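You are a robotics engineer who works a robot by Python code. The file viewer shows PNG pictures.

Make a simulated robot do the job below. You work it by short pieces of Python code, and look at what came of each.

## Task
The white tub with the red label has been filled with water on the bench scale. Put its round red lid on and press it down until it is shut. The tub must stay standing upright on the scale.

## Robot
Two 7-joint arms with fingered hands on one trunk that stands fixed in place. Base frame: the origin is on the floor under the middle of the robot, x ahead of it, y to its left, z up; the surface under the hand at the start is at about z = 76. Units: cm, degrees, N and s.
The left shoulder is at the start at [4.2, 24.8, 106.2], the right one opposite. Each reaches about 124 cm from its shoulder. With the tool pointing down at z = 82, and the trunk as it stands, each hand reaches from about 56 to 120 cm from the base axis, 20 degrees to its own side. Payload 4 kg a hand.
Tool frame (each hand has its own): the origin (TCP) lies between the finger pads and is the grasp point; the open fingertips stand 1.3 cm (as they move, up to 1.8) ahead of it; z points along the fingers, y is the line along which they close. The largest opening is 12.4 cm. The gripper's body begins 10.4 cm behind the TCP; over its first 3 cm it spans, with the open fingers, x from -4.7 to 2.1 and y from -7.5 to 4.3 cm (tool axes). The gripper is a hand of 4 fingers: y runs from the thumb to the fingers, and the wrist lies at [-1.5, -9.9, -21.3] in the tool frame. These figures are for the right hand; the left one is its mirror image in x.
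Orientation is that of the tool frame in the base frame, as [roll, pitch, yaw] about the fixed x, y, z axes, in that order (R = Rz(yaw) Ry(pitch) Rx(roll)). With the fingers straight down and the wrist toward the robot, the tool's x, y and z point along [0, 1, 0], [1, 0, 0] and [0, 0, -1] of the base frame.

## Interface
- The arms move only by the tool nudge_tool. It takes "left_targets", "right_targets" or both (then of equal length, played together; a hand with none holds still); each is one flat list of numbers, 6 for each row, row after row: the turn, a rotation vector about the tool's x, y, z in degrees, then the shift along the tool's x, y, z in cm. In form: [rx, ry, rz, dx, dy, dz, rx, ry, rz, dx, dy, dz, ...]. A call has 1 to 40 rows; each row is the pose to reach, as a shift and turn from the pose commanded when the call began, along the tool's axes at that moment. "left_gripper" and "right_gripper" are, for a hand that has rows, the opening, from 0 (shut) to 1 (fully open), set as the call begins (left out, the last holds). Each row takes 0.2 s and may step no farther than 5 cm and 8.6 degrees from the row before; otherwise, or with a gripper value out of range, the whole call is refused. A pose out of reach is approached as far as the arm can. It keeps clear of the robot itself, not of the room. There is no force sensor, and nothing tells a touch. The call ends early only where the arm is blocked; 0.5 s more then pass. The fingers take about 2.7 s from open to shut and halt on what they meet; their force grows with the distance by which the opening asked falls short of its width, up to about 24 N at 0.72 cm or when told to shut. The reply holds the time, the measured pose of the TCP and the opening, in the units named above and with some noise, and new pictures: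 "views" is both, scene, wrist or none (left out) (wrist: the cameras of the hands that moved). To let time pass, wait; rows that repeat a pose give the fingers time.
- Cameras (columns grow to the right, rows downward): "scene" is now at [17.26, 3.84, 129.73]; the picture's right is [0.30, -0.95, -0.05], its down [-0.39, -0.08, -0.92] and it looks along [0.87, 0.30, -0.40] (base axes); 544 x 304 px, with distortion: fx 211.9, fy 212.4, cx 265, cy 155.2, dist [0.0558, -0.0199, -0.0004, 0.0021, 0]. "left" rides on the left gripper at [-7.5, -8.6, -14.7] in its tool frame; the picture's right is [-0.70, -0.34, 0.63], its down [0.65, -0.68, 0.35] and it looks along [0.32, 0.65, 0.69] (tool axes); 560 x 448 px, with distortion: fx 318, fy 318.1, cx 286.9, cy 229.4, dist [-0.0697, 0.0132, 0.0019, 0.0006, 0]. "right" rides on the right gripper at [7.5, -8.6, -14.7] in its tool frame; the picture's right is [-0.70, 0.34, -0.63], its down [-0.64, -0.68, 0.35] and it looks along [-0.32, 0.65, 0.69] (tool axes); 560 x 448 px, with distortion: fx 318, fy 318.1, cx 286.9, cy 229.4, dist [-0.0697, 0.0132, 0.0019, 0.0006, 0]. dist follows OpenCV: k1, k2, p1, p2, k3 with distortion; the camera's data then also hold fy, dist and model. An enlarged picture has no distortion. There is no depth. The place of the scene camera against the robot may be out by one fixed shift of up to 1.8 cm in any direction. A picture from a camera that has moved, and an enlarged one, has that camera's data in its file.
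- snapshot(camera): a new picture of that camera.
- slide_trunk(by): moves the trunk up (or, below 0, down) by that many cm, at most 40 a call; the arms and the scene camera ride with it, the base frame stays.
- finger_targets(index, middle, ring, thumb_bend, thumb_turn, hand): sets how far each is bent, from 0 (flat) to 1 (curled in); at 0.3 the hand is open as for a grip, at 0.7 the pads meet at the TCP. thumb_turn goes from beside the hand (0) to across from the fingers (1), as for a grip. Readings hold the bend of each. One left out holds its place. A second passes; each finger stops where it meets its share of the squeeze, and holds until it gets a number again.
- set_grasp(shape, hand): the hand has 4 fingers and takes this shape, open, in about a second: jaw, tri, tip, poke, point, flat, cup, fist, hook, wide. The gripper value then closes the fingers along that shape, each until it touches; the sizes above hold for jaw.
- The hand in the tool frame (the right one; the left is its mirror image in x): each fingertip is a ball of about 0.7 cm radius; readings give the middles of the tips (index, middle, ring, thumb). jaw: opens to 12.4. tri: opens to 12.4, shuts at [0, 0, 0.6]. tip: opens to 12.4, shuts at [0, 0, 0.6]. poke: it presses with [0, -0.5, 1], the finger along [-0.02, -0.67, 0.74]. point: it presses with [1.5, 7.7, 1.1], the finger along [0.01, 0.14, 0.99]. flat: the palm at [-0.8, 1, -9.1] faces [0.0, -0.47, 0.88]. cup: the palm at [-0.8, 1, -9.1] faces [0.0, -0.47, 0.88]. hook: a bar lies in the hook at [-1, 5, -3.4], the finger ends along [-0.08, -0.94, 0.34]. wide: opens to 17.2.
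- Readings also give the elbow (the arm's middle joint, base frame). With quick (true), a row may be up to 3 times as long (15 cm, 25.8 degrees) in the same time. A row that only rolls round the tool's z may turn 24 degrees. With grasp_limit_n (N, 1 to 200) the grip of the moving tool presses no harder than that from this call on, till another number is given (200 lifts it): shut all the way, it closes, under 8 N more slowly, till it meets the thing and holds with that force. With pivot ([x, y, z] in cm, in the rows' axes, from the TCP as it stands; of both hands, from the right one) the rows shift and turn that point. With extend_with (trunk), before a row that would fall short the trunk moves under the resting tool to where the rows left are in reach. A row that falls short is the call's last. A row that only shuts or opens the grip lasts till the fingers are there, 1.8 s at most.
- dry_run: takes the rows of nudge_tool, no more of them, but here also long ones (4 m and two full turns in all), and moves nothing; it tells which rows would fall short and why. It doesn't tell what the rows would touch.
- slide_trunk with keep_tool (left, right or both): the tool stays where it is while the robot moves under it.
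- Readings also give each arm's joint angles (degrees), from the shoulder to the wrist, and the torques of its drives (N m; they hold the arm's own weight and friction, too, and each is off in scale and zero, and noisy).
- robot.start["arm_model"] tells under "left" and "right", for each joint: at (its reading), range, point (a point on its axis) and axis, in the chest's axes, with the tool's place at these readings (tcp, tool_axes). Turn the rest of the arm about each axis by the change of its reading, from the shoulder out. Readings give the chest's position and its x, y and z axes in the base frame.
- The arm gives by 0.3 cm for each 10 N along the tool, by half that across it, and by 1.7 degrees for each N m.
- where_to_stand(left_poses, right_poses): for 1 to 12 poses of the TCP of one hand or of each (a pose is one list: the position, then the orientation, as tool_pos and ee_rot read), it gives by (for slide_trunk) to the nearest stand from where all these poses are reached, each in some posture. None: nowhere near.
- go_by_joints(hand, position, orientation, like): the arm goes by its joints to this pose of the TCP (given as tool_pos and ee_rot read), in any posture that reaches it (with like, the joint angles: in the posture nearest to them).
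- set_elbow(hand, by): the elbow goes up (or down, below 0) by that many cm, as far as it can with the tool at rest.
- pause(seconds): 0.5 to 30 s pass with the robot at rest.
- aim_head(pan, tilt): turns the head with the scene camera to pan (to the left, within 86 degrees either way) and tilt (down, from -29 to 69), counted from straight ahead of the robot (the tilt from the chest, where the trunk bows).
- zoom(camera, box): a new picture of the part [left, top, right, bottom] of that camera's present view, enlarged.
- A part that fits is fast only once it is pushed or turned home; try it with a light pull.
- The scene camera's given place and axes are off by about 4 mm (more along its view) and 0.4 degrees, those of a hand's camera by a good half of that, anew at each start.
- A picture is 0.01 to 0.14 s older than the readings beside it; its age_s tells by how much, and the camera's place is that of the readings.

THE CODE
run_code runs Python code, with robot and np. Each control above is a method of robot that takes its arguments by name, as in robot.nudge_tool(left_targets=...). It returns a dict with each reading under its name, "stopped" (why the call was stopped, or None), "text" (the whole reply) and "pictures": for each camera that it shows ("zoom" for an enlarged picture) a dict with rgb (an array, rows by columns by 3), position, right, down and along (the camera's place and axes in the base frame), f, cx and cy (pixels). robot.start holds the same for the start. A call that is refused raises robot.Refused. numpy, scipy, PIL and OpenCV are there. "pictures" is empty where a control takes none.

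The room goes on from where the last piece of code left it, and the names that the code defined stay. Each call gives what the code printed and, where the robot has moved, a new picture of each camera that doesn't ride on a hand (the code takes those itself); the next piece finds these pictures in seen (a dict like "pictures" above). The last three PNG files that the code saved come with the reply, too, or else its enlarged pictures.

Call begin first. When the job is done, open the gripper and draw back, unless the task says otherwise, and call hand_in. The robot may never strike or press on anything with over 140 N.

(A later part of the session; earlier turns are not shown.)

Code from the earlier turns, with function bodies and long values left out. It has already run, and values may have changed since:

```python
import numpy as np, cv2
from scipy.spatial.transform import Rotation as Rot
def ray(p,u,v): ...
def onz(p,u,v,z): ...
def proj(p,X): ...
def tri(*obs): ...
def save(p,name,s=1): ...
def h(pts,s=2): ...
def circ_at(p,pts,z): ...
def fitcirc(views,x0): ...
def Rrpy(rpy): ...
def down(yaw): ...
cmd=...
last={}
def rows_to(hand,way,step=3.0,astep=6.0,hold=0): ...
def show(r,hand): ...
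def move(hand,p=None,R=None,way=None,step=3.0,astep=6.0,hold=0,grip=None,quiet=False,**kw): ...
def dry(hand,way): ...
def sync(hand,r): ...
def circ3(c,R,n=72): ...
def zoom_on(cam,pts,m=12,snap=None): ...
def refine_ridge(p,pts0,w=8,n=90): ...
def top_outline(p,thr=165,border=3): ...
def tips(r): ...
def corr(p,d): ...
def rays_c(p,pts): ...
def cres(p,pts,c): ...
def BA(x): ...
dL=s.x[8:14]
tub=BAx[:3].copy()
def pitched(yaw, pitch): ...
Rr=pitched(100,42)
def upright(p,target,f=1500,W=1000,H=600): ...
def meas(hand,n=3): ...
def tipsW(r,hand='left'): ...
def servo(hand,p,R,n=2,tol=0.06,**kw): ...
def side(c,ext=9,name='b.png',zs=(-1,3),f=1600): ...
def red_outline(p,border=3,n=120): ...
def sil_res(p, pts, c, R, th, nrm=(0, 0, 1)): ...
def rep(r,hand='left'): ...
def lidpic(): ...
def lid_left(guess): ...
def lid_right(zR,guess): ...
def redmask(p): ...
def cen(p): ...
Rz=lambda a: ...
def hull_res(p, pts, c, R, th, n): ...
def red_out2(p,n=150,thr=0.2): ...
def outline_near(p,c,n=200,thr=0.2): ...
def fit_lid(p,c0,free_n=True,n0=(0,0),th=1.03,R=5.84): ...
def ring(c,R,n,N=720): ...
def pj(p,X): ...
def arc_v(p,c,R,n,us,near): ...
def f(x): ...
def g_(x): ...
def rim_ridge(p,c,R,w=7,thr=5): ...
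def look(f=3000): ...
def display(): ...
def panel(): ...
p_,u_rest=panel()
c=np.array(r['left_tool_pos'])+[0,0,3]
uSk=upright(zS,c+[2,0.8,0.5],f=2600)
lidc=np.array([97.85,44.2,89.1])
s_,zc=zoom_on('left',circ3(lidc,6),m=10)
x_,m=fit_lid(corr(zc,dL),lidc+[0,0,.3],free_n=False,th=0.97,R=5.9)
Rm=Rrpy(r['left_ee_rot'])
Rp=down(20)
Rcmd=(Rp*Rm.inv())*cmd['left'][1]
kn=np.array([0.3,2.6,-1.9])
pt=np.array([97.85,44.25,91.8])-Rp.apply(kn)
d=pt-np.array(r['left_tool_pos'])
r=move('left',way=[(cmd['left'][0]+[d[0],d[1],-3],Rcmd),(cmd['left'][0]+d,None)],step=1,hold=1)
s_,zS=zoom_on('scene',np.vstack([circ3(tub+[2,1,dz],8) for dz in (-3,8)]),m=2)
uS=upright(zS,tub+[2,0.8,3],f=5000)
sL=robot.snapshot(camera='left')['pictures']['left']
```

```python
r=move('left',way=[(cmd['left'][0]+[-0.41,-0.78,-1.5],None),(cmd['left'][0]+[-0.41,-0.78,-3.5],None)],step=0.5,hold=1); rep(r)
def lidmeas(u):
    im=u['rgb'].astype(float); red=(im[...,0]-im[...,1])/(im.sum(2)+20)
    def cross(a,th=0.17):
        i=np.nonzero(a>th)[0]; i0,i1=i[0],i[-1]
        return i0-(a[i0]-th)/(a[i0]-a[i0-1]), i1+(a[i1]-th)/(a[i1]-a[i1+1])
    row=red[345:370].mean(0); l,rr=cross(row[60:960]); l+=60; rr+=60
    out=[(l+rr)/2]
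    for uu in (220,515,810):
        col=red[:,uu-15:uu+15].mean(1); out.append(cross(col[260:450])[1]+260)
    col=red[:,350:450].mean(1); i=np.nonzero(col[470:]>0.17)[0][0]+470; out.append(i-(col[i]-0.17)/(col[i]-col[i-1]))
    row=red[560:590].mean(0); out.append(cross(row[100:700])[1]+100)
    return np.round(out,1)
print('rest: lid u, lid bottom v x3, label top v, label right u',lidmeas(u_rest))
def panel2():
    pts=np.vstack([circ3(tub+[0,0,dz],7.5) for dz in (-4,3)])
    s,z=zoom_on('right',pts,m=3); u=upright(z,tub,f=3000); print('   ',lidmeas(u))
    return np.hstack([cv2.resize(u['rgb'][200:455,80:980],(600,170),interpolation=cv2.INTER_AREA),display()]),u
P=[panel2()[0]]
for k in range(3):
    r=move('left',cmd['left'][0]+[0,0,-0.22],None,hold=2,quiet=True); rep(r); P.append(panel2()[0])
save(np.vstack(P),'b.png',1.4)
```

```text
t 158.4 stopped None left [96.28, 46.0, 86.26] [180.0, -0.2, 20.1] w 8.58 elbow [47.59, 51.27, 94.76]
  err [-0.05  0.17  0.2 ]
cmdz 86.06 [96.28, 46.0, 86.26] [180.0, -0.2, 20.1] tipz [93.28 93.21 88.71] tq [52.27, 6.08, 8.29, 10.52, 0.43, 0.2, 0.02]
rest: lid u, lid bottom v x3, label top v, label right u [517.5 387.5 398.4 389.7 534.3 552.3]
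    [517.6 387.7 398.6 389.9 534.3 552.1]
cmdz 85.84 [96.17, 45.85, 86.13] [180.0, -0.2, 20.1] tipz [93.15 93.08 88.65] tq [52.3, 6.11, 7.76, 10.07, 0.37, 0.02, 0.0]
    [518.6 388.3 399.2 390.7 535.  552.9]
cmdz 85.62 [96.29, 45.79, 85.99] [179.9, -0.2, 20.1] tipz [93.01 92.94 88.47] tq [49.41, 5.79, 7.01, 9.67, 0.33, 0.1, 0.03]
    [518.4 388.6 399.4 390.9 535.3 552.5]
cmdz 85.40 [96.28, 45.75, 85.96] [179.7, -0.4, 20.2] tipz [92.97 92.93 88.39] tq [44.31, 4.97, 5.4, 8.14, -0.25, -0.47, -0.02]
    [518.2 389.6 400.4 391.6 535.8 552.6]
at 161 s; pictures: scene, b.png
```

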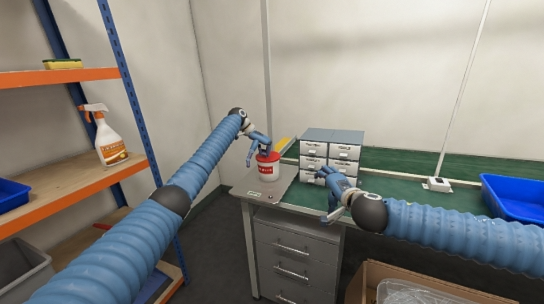

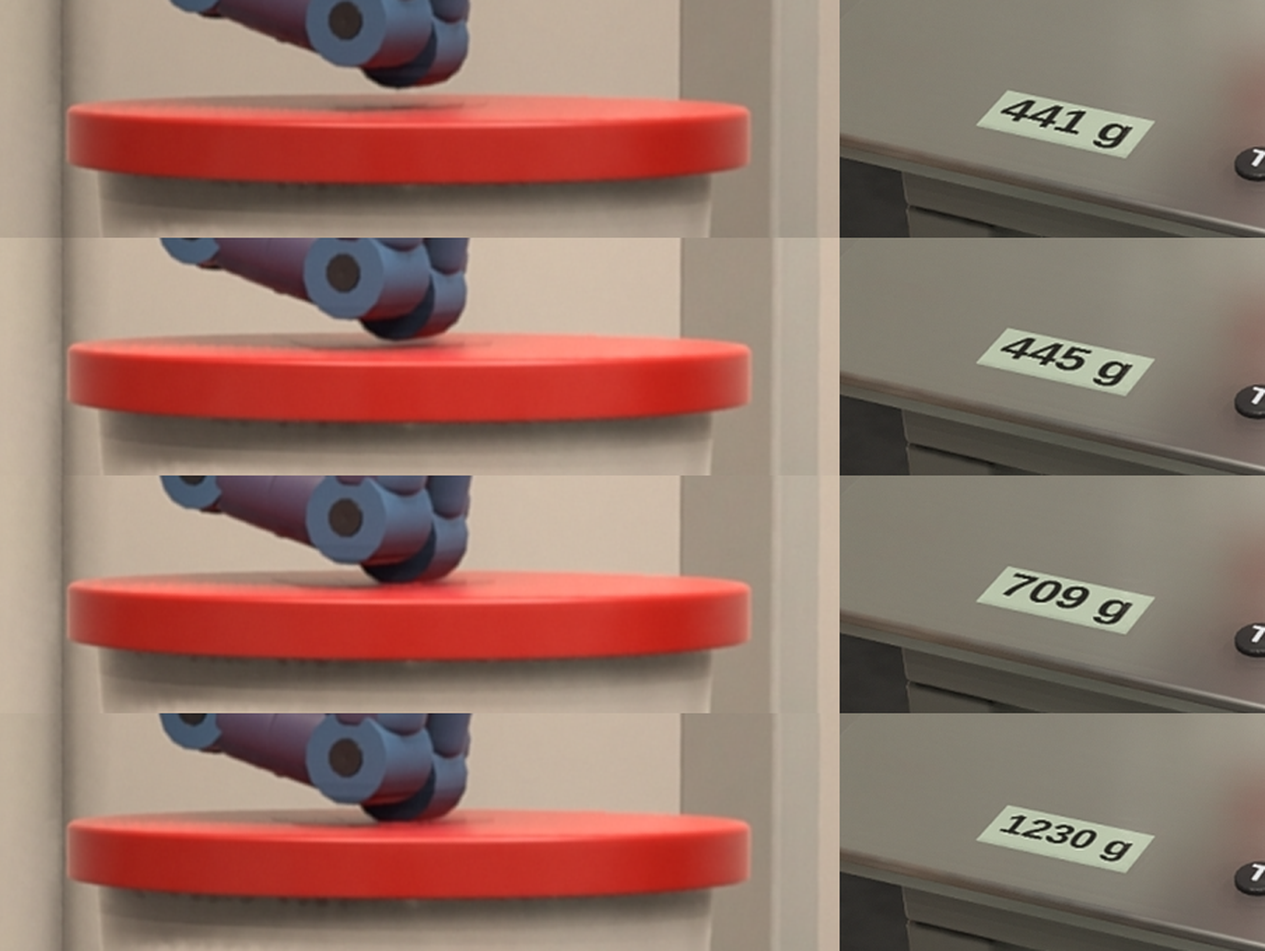

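```python
P=[]
for k in range(4):
    r=move('left',cmd['left'][0]+[0,0,-0.2],None,hold=2,quiet=True); rep(r); p_,u=panel2(); P.append(p_)
    m=lidmeas(u)
    if abs(m[0]-518)>12 or abs(m[1]-m[3]+2)>6: print('tub moves'); break
tips(r)
save(np.vstack(P),'b.png',1.4)
```

```text
cmdz 85.20 [96.28, 45.81, 85.83] [179.5, -0.5, 20.1] tipz [92.84 92.8  88.17] tq [41.67, 5.05, 5.31, 7.24, -0.48, -0.64, -0.05]
    [517.7 389.  400.1 391.3 535.6 552.2]
cmdz 85.00 [96.3, 45.69, 85.86] [179.3, -0.6, 20.2] tipz [92.86 93.04 88.19] tq [38.75, 5.58, 3.61, 6.6, -0.73, -0.55, 0.0]
    [514.2 388.1 397.8 388.4 533.9 548.8]
cmdz 84.80 [96.31, 45.68, 85.85] [179.2, -0.7, 20.1] tipz [92.85 93.03 88.12] tq [36.82, 4.74, 3.07, 5.27, -1.05, -0.68, 0.0]
    [513.8 388.3 398.1 388.5 534.1 548.4]
cmdz 84.60 [96.29, 45.7, 85.9] [179.1, -0.7, 20.0] tipz [92.9  93.21 88.24] tq [33.9, 5.33, 2.14, 3.76, -1.51, -1.09, -0.09]
    [513.2 389.  398.9 389.  534.6 548. ]
fingers w 8.71 bend [1.0, 1.0, 1.0, 0.4, 0.48] [[-0.53, -0.86, -7.02], [1.03, -1.21, -7.32], [2.46, -1.25, -7.61], [-8.42, -5.42, -2.53]]
at 164 s; pictures: scene, b.png
```

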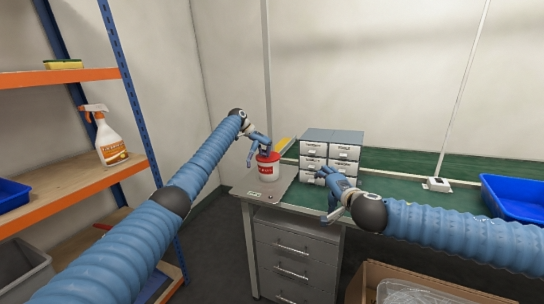

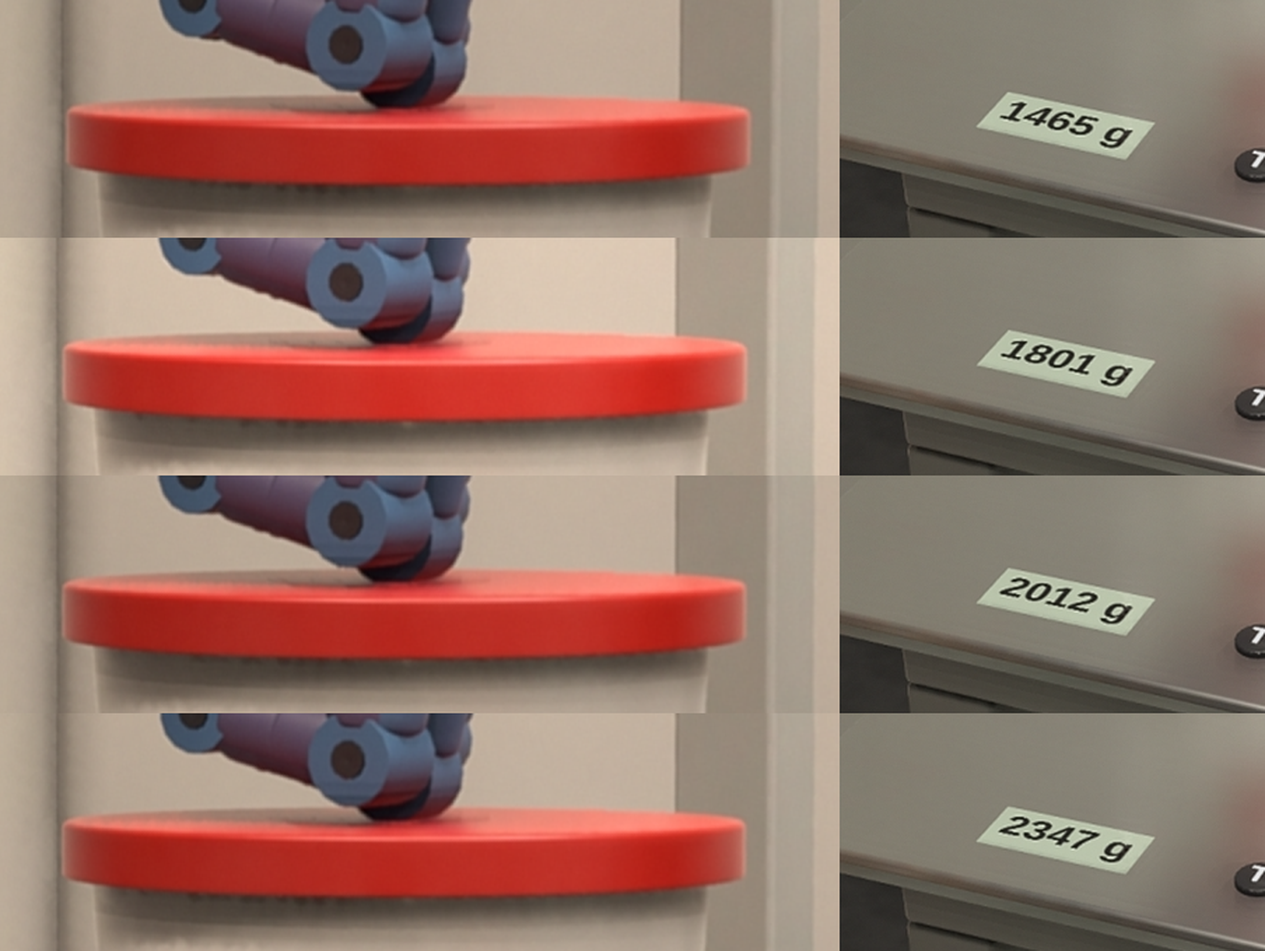

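```python
P=[]
for k in range(4):
    r=move('left',cmd['left'][0]+[0,0,-0.25],None,hold=2,quiet=True); rep(r); p_,u=panel2(); P.append(p_)
    m=lidmeas(u); print('   lid-label',m[4]-m[2],'lid u - label u',m[0]-m[5])
    if abs(m[0]-516)>12 or abs(m[1]-m[3]+1)>6: print('tub moves'); break
tips(r)
save(np.vstack(P),'b.png',1.4)
```

```text
!! t: 164.5
left_tool_pos: [96.32, 45.7, 85.89]
left_ee_rot: [179.0, -1.1, 19.9]
left_gripper_width: 8.66
left_shape: fingers
left_bend: [1.0, 1.0, 1.0, 0.4, 0.48]
left_fingertips: [[-0.53, -0.86, -7.02], [1.03, -1.21, -7.32], [2.46, -1.25, -7.61], [-8.42, -5.42, -2.53]]
left_joint angles: [79.2, 32.6, -31.1, 47.7, 78.8, -94.4, -65.2]
left_joint torques: [29.77, 6.91, 1.06, 1.88, -2.36, -0.76, -0.1]
left_elbow: [47.43, 51.19, 94.44]
right_tool_pos: [79.4, 14.82, 85.75]
right_ee_rot: [138.2, 0.4, 124.0]
right_gripper_width: 12.38
right_shape: jaw
right_bend: [0.3, 0.3, 0.3, 0.3, 0.98]
right_finger
cmdz 84.35 [96.32, 45.7, 85.89] [179.0, -1.1, 19.9] tipz [92.88 93.21 88.16] tq [29.77, 6.91, 1.06, 1.88, -2.36, -0.76, -0.1]
    [512.9 388.8 398.3 388.5 534.2 547.8]
   lid-label 135.90000000000003 lid u - label u -34.89999999999998
!! t: 165.3
left_tool_pos: [96.31, 45.68, 85.88]
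left_ee_rot: [178.8, -0.9, 19.9]
left_gripper_width: 8.58
left_shape: fingers
left_bend: [1.0, 1.0, 1.0, 0.4, 0.48]
left_fingertips: [[-0.53, -0.86, -7.02], [0.91, -1.19, -7.25], [2.46, -1.25, -7.61], [-8.29, -5.2, -2.54]]
left_joint angles: [79.1, 32.6, -31.0, 47.8, 78.8, -94.3, -65.1]
left_joint torques: [26.11, 5.95, -0.31, 1.59, -2.55, -1.55, -0.1]
left_elbow: [47.39, 51.2, 93.9]
right_tool_pos: [79.4, 14.81, 85.74]
right_ee_rot: [138.2, 0.4, 124.0]
right_gripper_width: 12.38
right_shape: jaw
right_bend: [0.3, 0.3, 0.3, 0.3, 0.98]
right_fingert
cmdz 84.10 [96.31, 45.68, 85.88] [178.8, -0.9, 19.9] tipz [92.87 93.12 88.18] tq [26.11, 5.95, -0.31, 1.59, -2.55, -1.55, -0.1]
    [513.2 389.1 398.7 388.8 534.3 548. ]
   lid-label 135.59999999999997 lid u - label u -34.799999999999955
!! t: 166.2
left_tool_pos: [96.33, 45.69, 85.87]
left_ee_rot: [178.7, -1.2, 19.8]
left_gripper_width: 8.66
left_shape: fingers
left_bend: [1.0, 1.0, 1.0, 0.4, 0.48]
left_fingertips: [[-0.53, -0.86, -7.02], [1.04, -1.19, -7.25], [2.46, -1.25, -7.61], [-8.29, -5.2, -2.54]]
left_joint angles: [79.1, 32.6, -30.9, 47.7, 78.8, -94.2, -65.4]
left_joint torques: [23.62, 8.12, -1.44, -1.39, -3.15, -1.5, -0.11]
left_elbow: [47.47, 50.91, 93.77]
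right_tool_pos: [79.38, 14.79, 85.79]
right_ee_rot: [138.2, 0.4, 124.0]
right_gripper_width: 12.38
right_shape: jaw
right_bend: [0.3, 0.3, 0.3, 0.3, 0.98]
right_fin
cmdz 83.85 [96.33, 45.69, 85.87] [178.7, -1.2, 19.8] tipz [92.86 93.11 88.12] tq [23.62, 8.12, -1.44, -1.39, -3.15, -1.5, -0.11]
    [512.  390.8 400.5 390.4 536.  546.7]
   lid-label 135.5 lid u - label u -34.700000000000045
!! t: 167.1
left_tool_pos: [96.32, 45.59, 85.86]
left_ee_rot: [178.4, -1.3, 19.8]
left_gripper_width: 8.72
left_shape: fingers
left_bend: [1.0, 1.0, 1.0, 0.4, 0.48]
left_fingertips: [[-0.53, -0.86, -7.02], [0.89, -1.26, -7.22], [2.46, -1.25, -7.61], [-8.44, -5.4, -2.5]]
left_joint angles: [78.9, 32.6, -30.8, 47.8, 78.9, -94.0, -65.3]
left_joint torques: [17.87, 6.59, -2.94, -2.45, -3.44, -2.22, -0.05]
left_elbow: [47.21, 51.16, 93.84]
right_tool_pos: [79.38, 14.79, 85.8]
right_ee_rot: [138.2, 0.4, 124.0]
right_gripper_width: 12.38
right_shape: jaw
right_bend: [0.3, 0.3, 0.3, 0.3, 0.98]
right_fing
cmdz 83.60 [96.32, 45.59, 85.86] [178.4, -1.3, 19.8] tipz [92.84 93.06 88.02] tq [17.87, 6.59, -2.94, -2.45, -3.44, -2.22, -0.05]
    [512.4 390.8 400.5 390.2 535.9 546.9]
   lid-label 135.39999999999998 lid u - label u -34.5
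fingers w 8.72 bend [1.0, 1.0, 1.0, 0.4, 0.48] [[-0.53, -0.86, -7.02], [0.89, -1.26, -7.22], [2.46, -1.25, -7.61], [-8.44, -5.4, -2.5]]
at 167 s; pictures: scene, b.png
```

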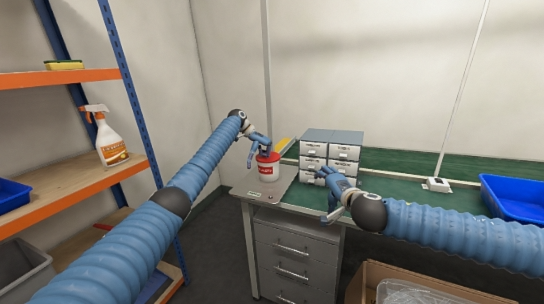

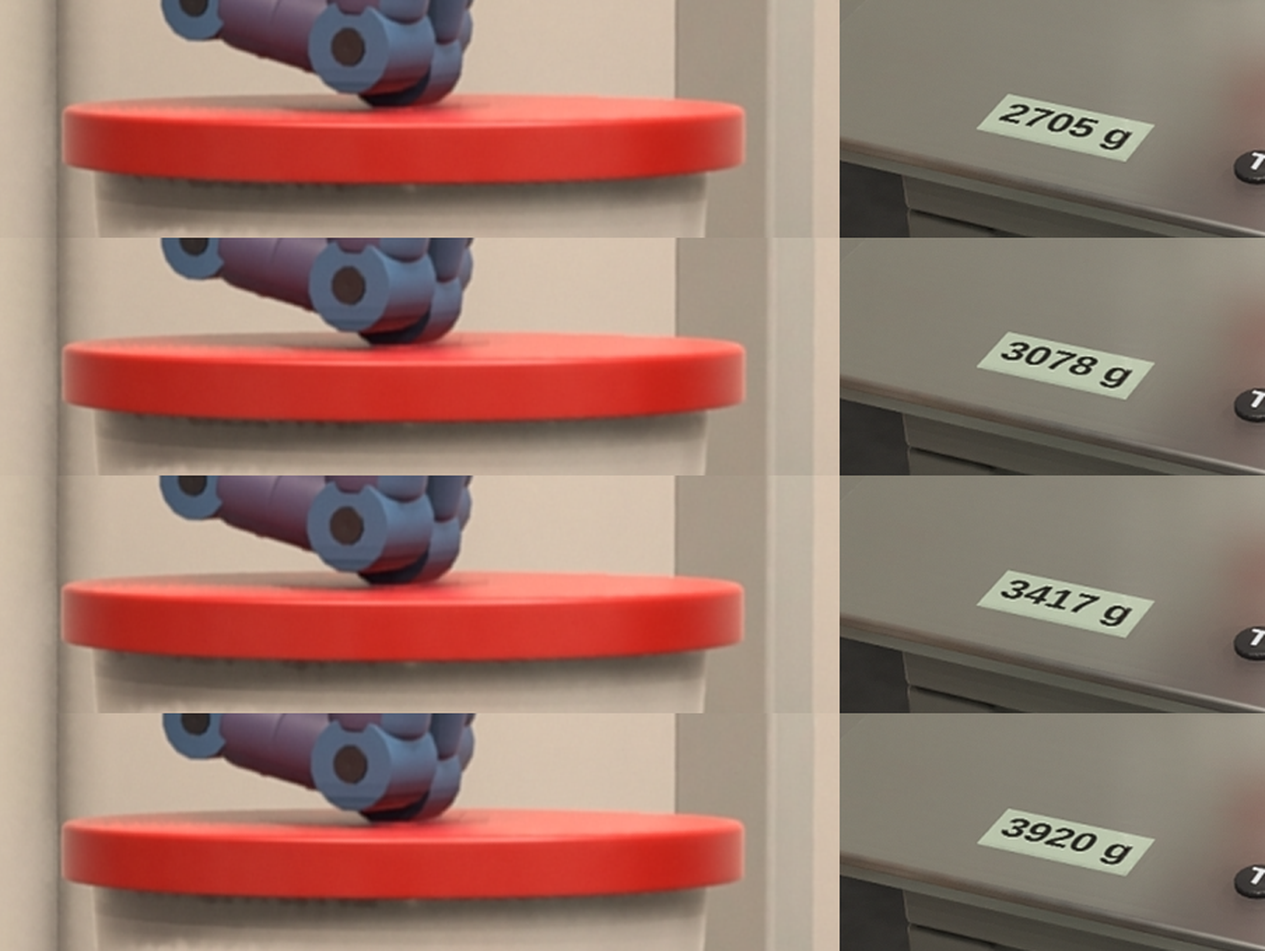

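```python
r=robot.pause(seconds=1.5); last['r']=r
P=[panel2()[0]]
r=move('left',cmd['left'][0]+[0,0,2.6],None,step=0.3,hold=1,quiet=True); rep(r)
p_,u=panel2(); P.append(p_); m=lidmeas(u); print('   lid-label',m[4]-m[2],'lid u - label u',m[0]-m[5])
r=move('left',cmd['left'][0]+[0,0,12],None,step=1.5,hold=1); 
p_,u=panel2(); P.append(p_); m=lidmeas(u); print('   lid-label',m[4]-m[2],'lid u - label u',m[0]-m[5])
save(np.vstack(P),'b.png',1.4); save(u,'a.png')
```

```text
[511.6 391.4 400.9 390.6 536.3 546.1]
cmdz 86.20 [96.23, 45.78, 86.56] [-180.0, -0.2, 20.0] tipz [93.58 93.77 89.11] tq [52.06, 6.07, 8.34, 10.71, 0.56, 0.22, 0.05]
    [513.8 378.2 388.6 379.3 527.8 551.6]
   lid-label 139.19999999999993 lid u - label u -37.80000000000007
t 173.1 stopped None left [96.17, 45.91, 98.27] [-180.0, -0.2, 20.0] w 8.64 elbow [49.3, 50.3, 101.42]
  err [-0.16  0.08  0.07]
    [511.6 382.3 391.9 382.9 531.7 550.8]
   lid-label 139.80000000000007 lid u - label u -39.19999999999993
at 173 s; pictures: scene, b.png, a.png
```

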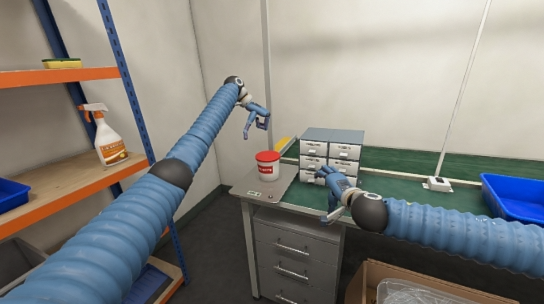

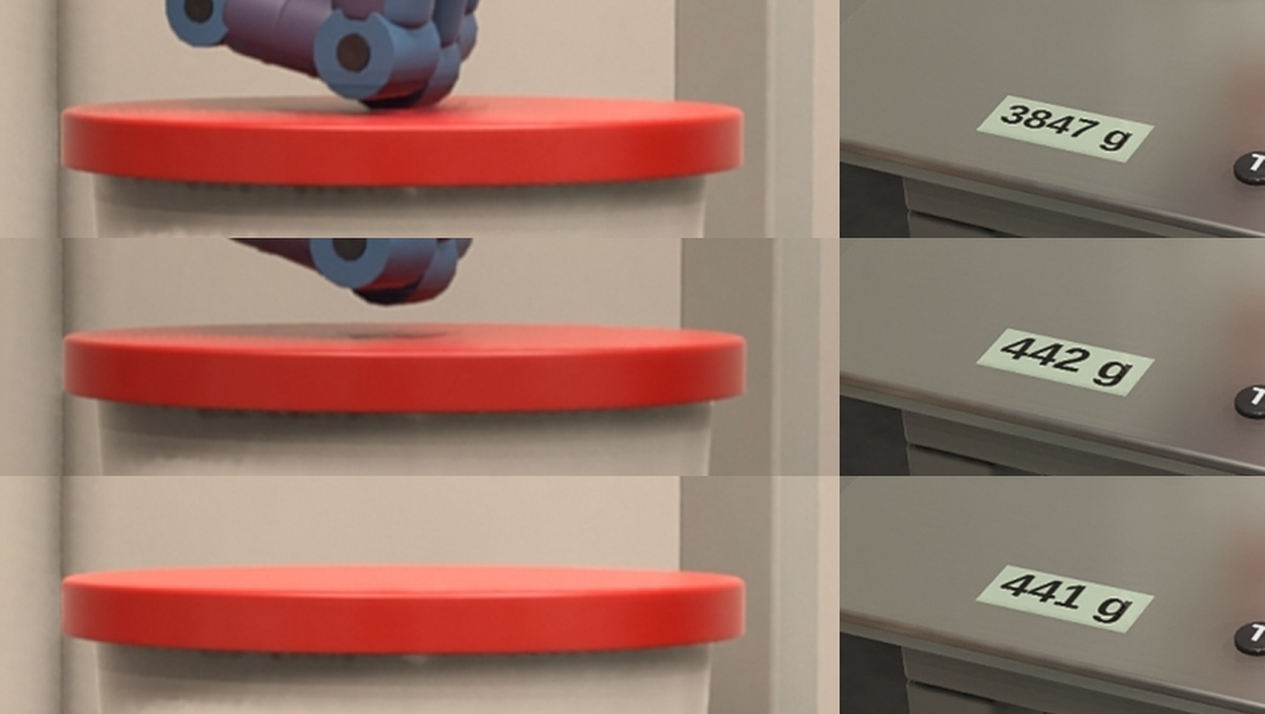

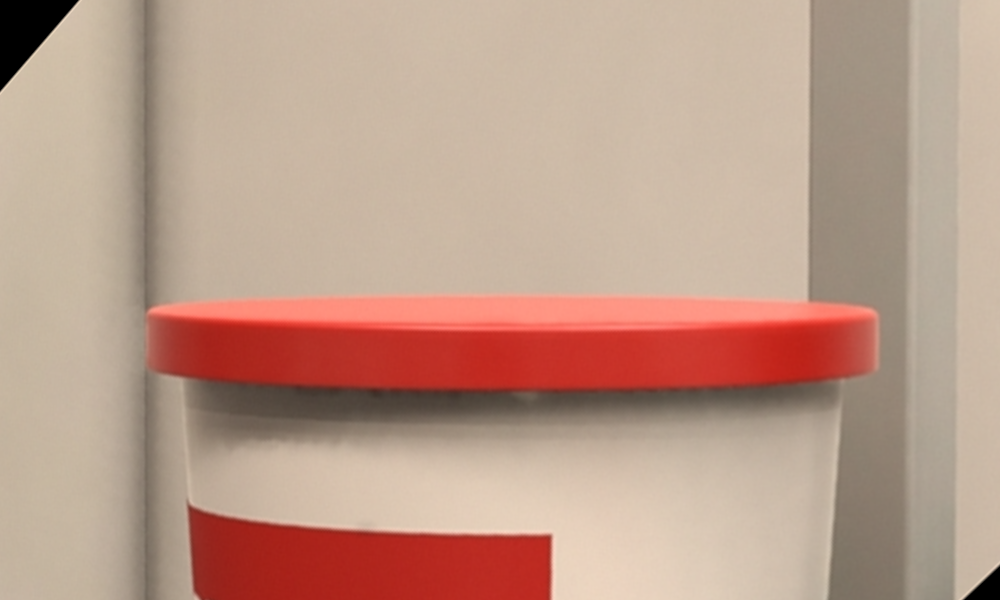

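```python
r=robot.set_grasp(shape='tri',hand='left'); tips(r)
r=robot.pause(seconds=3); last['r']=r; tips(r)
r=move('left',grip=1,hold=3,quiet=True); tips(r)
r=robot.finger_targets(index=0.27,middle=0.27,hand='left'); last['r']=r; tips(r)
pt=np.array([97.9,44.1,91.5]); d=pt-np.array(r['left_tool_pos'])
r=move('left',way=[(cmd['left'][0]+[d[0],d[1],-2],Rot.from_rotvec([0,0,0])*cmd['left'][1]*Rot.from_rotvec([-0.8,0,0],degrees=True)),(cmd['left'][0]+d,None)],step=1,hold=1); tips(r)
p_,u=panel2(); save(u,'b.png')
s_,zS=zoom_on('scene',np.vstack([circ3(tub+[2,1,dz],8) for dz in (-4,5)]),m=2)
uS=upright(zS,tub+[2,0.8,0.5],f=5000); save(uS,'c.png')
```

```text
tri w 11.35 bend [0.35, 0.36, 0.95, 0.32, 0.96] [[-0.78, 5.98, 0.59], [0.9, 5.83, 0.54], [2.43, -1.15, -6.67], [-0.43, -6.94, 0.22]]
tri w 12.35 bend [0.3, 0.3, 0.95, 0.3, 0.98] [[-0.93, 6.93, 0.47], [0.86, 6.85, 0.55], [2.43, -1.15, -6.67], [-0.06, -6.87, 0.12]]
tri w 12.35 bend [0.3, 0.3, 0.95, 0.3, 0.98] [[-0.93, 6.93, 0.47], [0.86, 6.85, 0.55], [2.43, -1.15, -6.67], [-0.06, -6.87, 0.12]]
fingers w 12.84 bend [0.27, 0.28, 0.95, 0.3, 0.98] [[-0.8, 7.41, 0.35], [0.91, 7.35, 0.36], [2.43, -1.15, -6.67], [-0.06, -6.87, 0.12]]
t 181.5 stopped None left [97.86, 44.01, 91.69] [179.5, -0.1, 19.9] w 12.84 elbow [49.82, 49.21, 98.47]
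  err [-0.12  0.06  0.35]
fingers w 12.84 bend [0.27, 0.28, 0.95, 0.3, 0.98] [[-0.8, 7.41, 0.35], [0.87, 7.42, 0.38], [2.43, -1.15, -6.67], [-0.06, -6.87, 0.12]]
    [510.5 382.  392.  382.6 531.5 551.1]
at 182 s; pictures: scene, b.png, c.png
```

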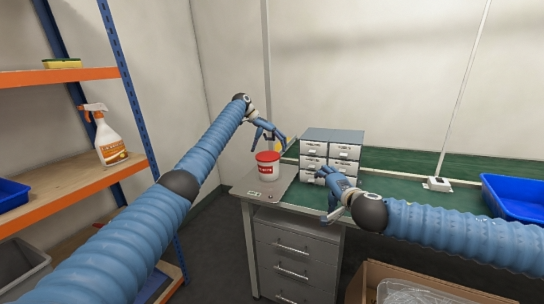

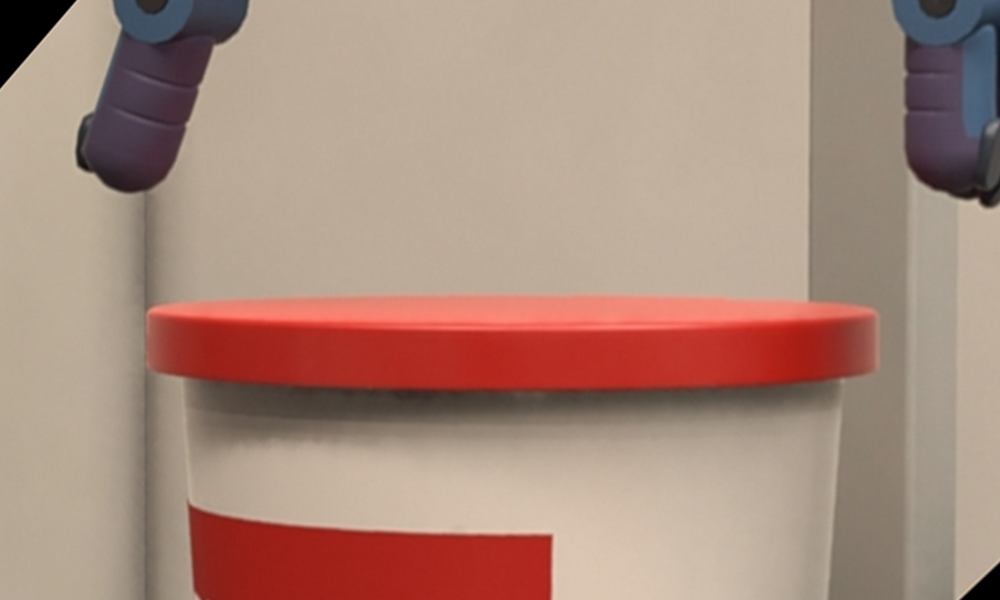

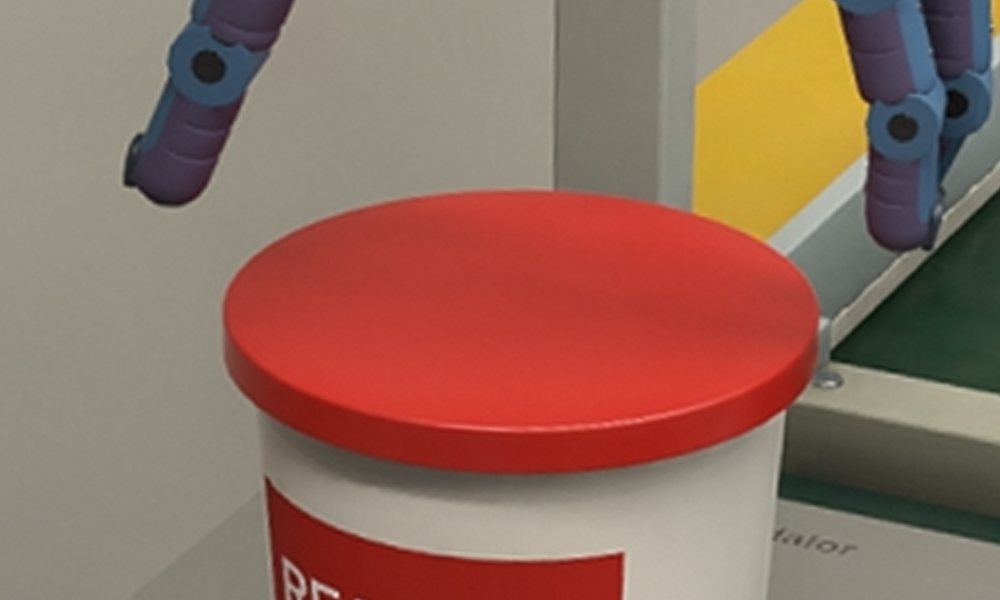

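```python
r=move('left',way=[(cmd['left'][0]+[-0.05,0.2,-0.5],None),(cmd['left'][0]+[-0.05,0.2,-2.5],None)],step=0.4,hold=1); 
P=[panel2()[0]]
r=move('left',grip=1,hold=2,quiet=True,grasp_limit_n=3); tips(r); P.append(panel2()[0])
r=move('left',grip=0.8,hold=3,quiet=True,grasp_limit_n=3); r=robot.pause(seconds=1); last['r']=r; rep(r); tips(r); P.append(panel2()[0])
save(np.vstack(P),'b.png',1.4)
```

```text
t 183.3 stopped None left [97.86, 44.2, 89.03] [179.5, 0.0, 19.9] w 12.84 elbow [49.28, 48.93, 97.31]
  err [-0.07  0.05  0.19]
    [503.6 382.  391.8 382.7 531.5 551. ]
tri w 12.36 bend [0.3, 0.3, 0.95, 0.3, 0.98] [[-0.87, 6.91, 0.47], [0.94, 6.83, 0.49], [2.43, -1.15, -6.67], [-0.06, -6.87, 0.12]]
    [503.4 382.5 392.5 383.3 532.1 550.9]
cmdz 88.84 [97.86, 44.24, 89.05] [179.6, -0.1, 20.0] tipz [88.54 88.59 88.71] tq [53.03, 2.78, 7.42, 11.27, 0.59, 0.2, -0.04]
tri w 11.26 bend [0.32, 0.32, 0.98, 0.17, 0.98] [[-0.93, 6.5, 0.55], [0.84, 6.59, 0.51], [2.42, -0.9, -7.31], [0.07, -6.28, 0.3]]
    [494.9 382.6 391.8 382.1 531.7 544.6]
at 186 s; pictures: scene, b.png
```

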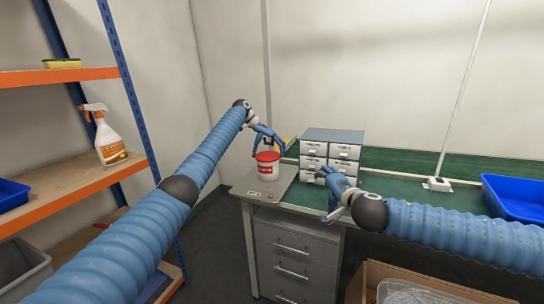

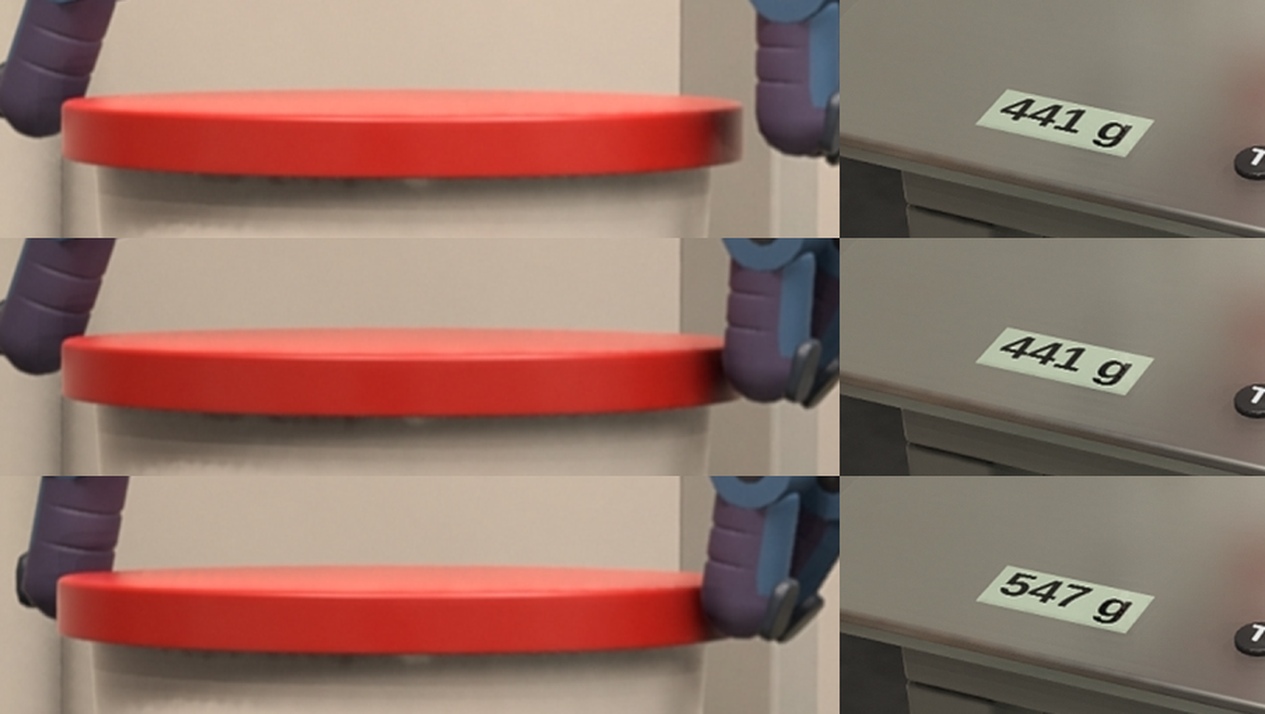

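```python
P=[]; z_before=cmd['left'][0][2]
for k in range(3):
    r=move('left',cmd['left'][0]+[0,0,0.1],None,hold=3,quiet=True); rep(r); p_,u=panel2(); P.append(p_)
    m=lidmeas(u); print('   lid-label',m[4]-m[2])
tips(r)
save(np.vstack(P),'b.png',1.4)
```

```text
cmdz 88.94 [97.81, 44.23, 89.25] [179.6, -0.1, 19.9] tipz [88.74 88.79 88.84] tq [52.89, 4.17, 7.97, 10.96, 0.75, 0.17, 0.15]
    [496.9 382.7 392.1 382.2 531.9 545.3]
   lid-label 139.79999999999995
cmdz 89.04 [97.73, 44.28, 89.22] [179.6, -0.1, 19.9] tipz [88.71 88.76 88.76] tq [54.74, 4.03, 7.95, 11.13, 0.82, -0.03, 0.04]
    [497.9 382.7 392.  382.3 532.  546.1]
   lid-label 140.0
cmdz 89.14 [97.77, 44.12, 89.41] [179.6, -0.1, 19.9] tipz [88.97 89.01 88.95] tq [55.68, 4.88, 8.15, 11.85, 0.81, 0.13, 0.0]
    [496.7 382.9 391.9 381.6 532.  544.5]
   lid-label 140.10000000000002
tri w 11.41 bend [0.32, 0.32, 0.99, 0.33, 0.98] [[-0.89, 6.58, 0.48], [0.96, 6.59, 0.45], [2.34, -0.88, -7.39], [-0.1, -6.25, 0.42]]
at 189 s; pictures: scene, b.png
```

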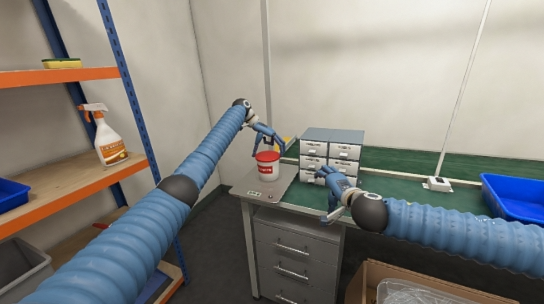

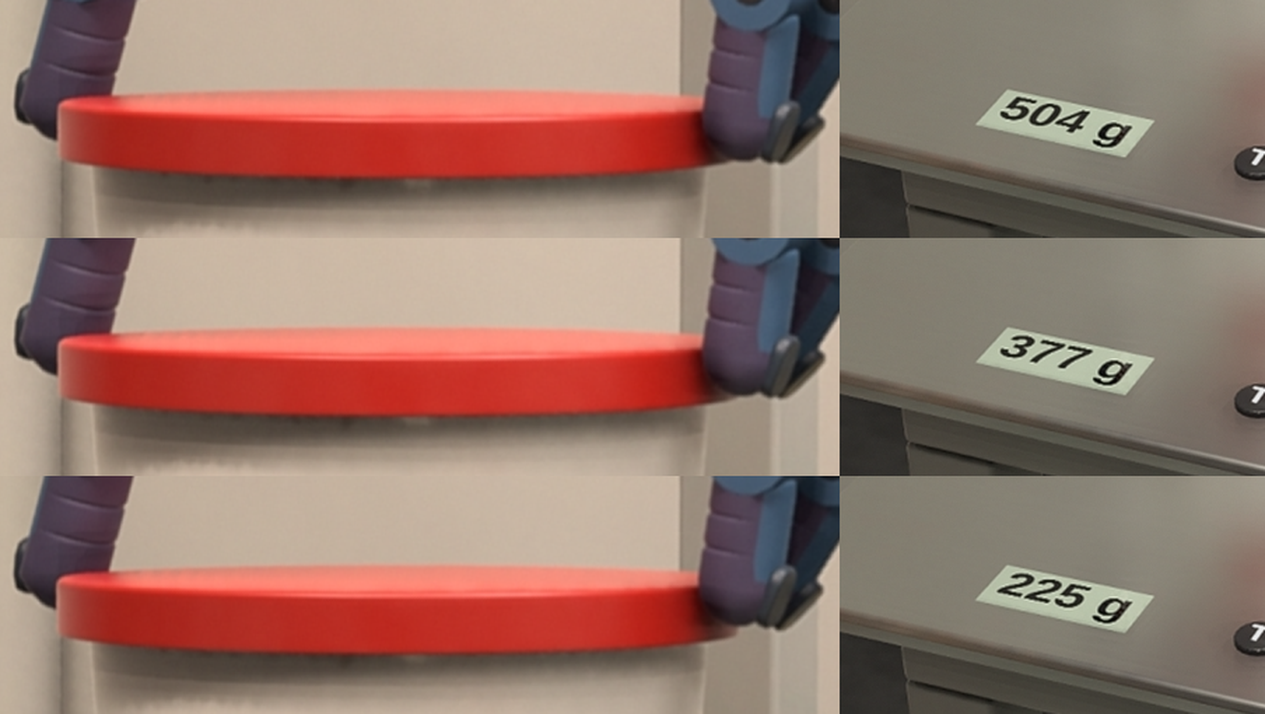

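```python
r=move('left',cmd['left'][0]+[0,0,-0.2],None,step=0.1,hold=2,quiet=True); rep(r)
r=move('left',grip=1,hold=4,quiet=True); tips(r)
r=robot.finger_targets(index=0.27,middle=0.27,hand='left'); last['r']=r; tips(r)
P=[panel2()[0]]
assert r['left_fingertips'][3][1]<-6.6 and r['left_fingertips'][0][1]>7.0
r=move('left',cmd['left'][0]+[0,0.05,2],None,step=0.4,hold=0,quiet=True)
r=move('left',cmd['left'][0]+[0,0,12],None,step=1.5,hold=1)
p_,u=panel2(); P.append(p_); m=lidmeas(u); print('   lid-label',m[4]-m[2],m[0]-m[5])
save(np.vstack(P),'b.png',1.4); save(u,'a.png')
```

```text
cmdz 88.94 [97.72, 44.12, 89.22] [179.6, -0.1, 19.9] tipz [88.78 88.82 88.76] tq [53.08, 2.59, 7.19, 10.55, 0.64, 0.0, 0.0]
tri w 12.42 bend [0.3, 0.3, 0.95, 0.3, 0.98] [[-0.9, 6.89, 0.58], [0.98, 6.93, 0.56], [2.39, -1.01, -6.62], [0.02, -6.89, 0.14]]
fingers w 12.89 bend [0.27, 0.28, 0.95, 0.3, 0.98] [[-0.87, 7.38, 0.23], [0.85, 7.31, 0.4], [2.39, -1.01, -6.62], [0.02, -6.89, 0.14]]
    [500.1 382.5 392.  382.2 531.8 545.3]
t 196.7 stopped None left [97.89, 44.33, 103.26] [179.5, -0.1, 19.9] w 12.89 elbow [51.1, 47.28, 106.55]
  err [-0.04  0.13  0.32]
    [507.7 383.1 392.6 382.9 532.4 544.9]
   lid-label 139.79999999999995 -37.19999999999999
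at 197 s; pictures: scene, b.png, a.png
```

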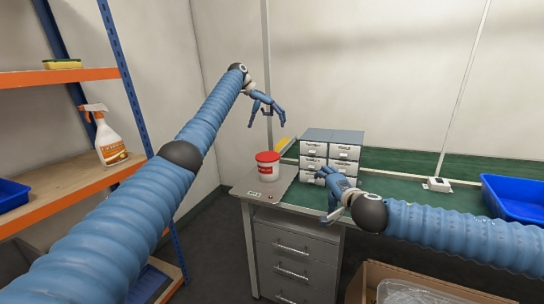

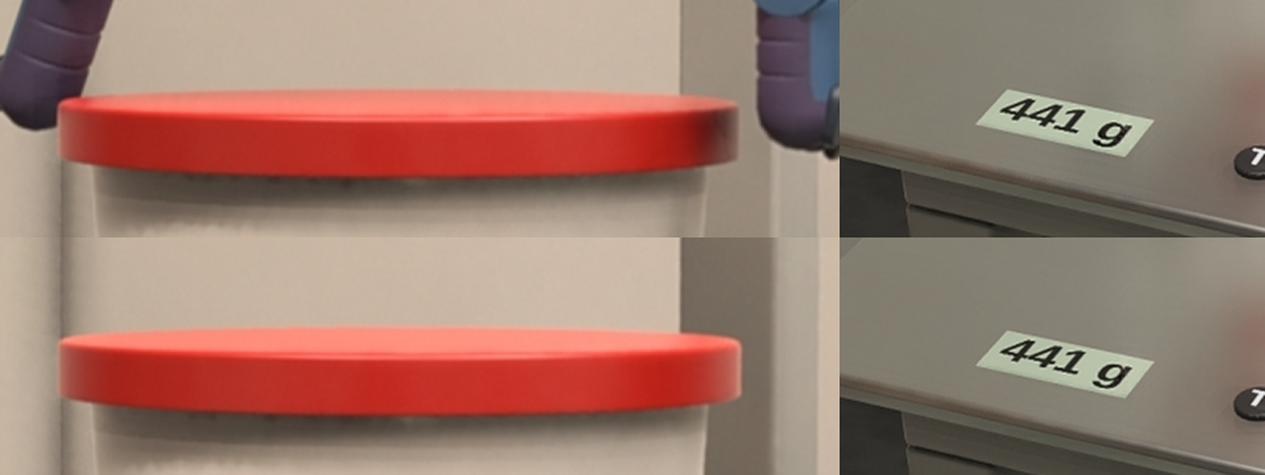

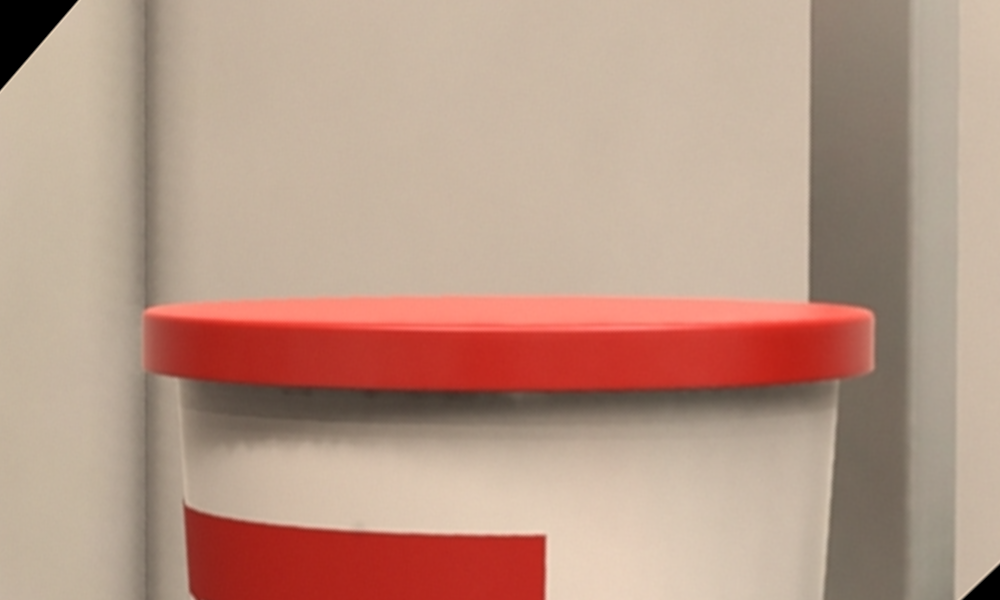

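```python
r=move('left',[76,50,107],Rz(30)*cmd['left'][1],step=2.5,astep=4)
r=robot.set_grasp(shape='jaw',hand='left')
r=move('right',[72,-8,96],Rr,step=2.5,astep=4)
robot.pause(seconds=2)
s_,zS=zoom_on('scene',np.array([[84,56,77],[84,5,76],[104,5,100],[104,56,100]]),m=8); save(zS,'a.png',2)
```

```text
t 199.2 stopped None left [75.94, 49.91, 107.34] [179.4, 0.0, 50.1] w 12.89 elbow [35.06, 65.58, 95.22]
  err [-0.06 -0.09  0.34]
t 202.8 stopped None right [72.08, -7.92, 95.81] [138.2, 0.3, 100.3] w 12.38 elbow [41.43, -60.77, 104.53]
  err [ 0.08  0.08 -0.19]
at 205 s; pictures: scene, a.png
```

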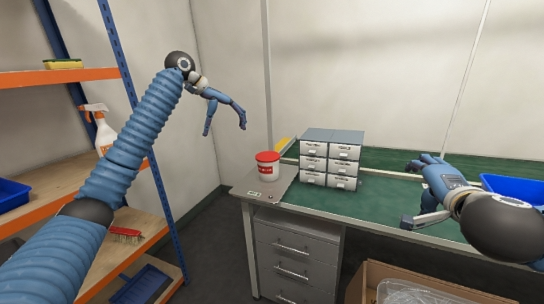

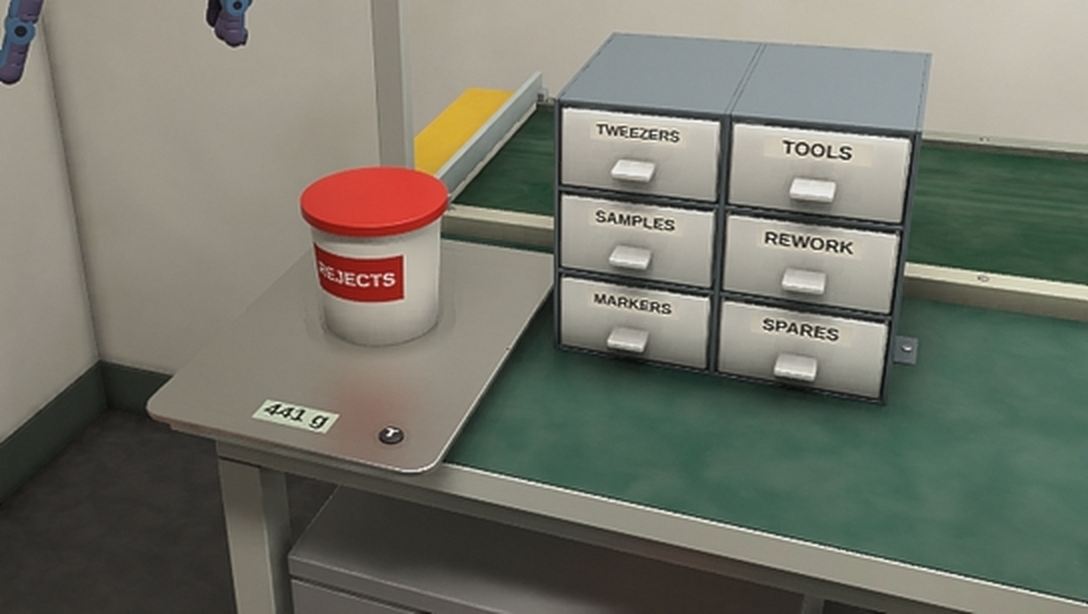

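Request:
hand_in()

```text
Handed in.
```

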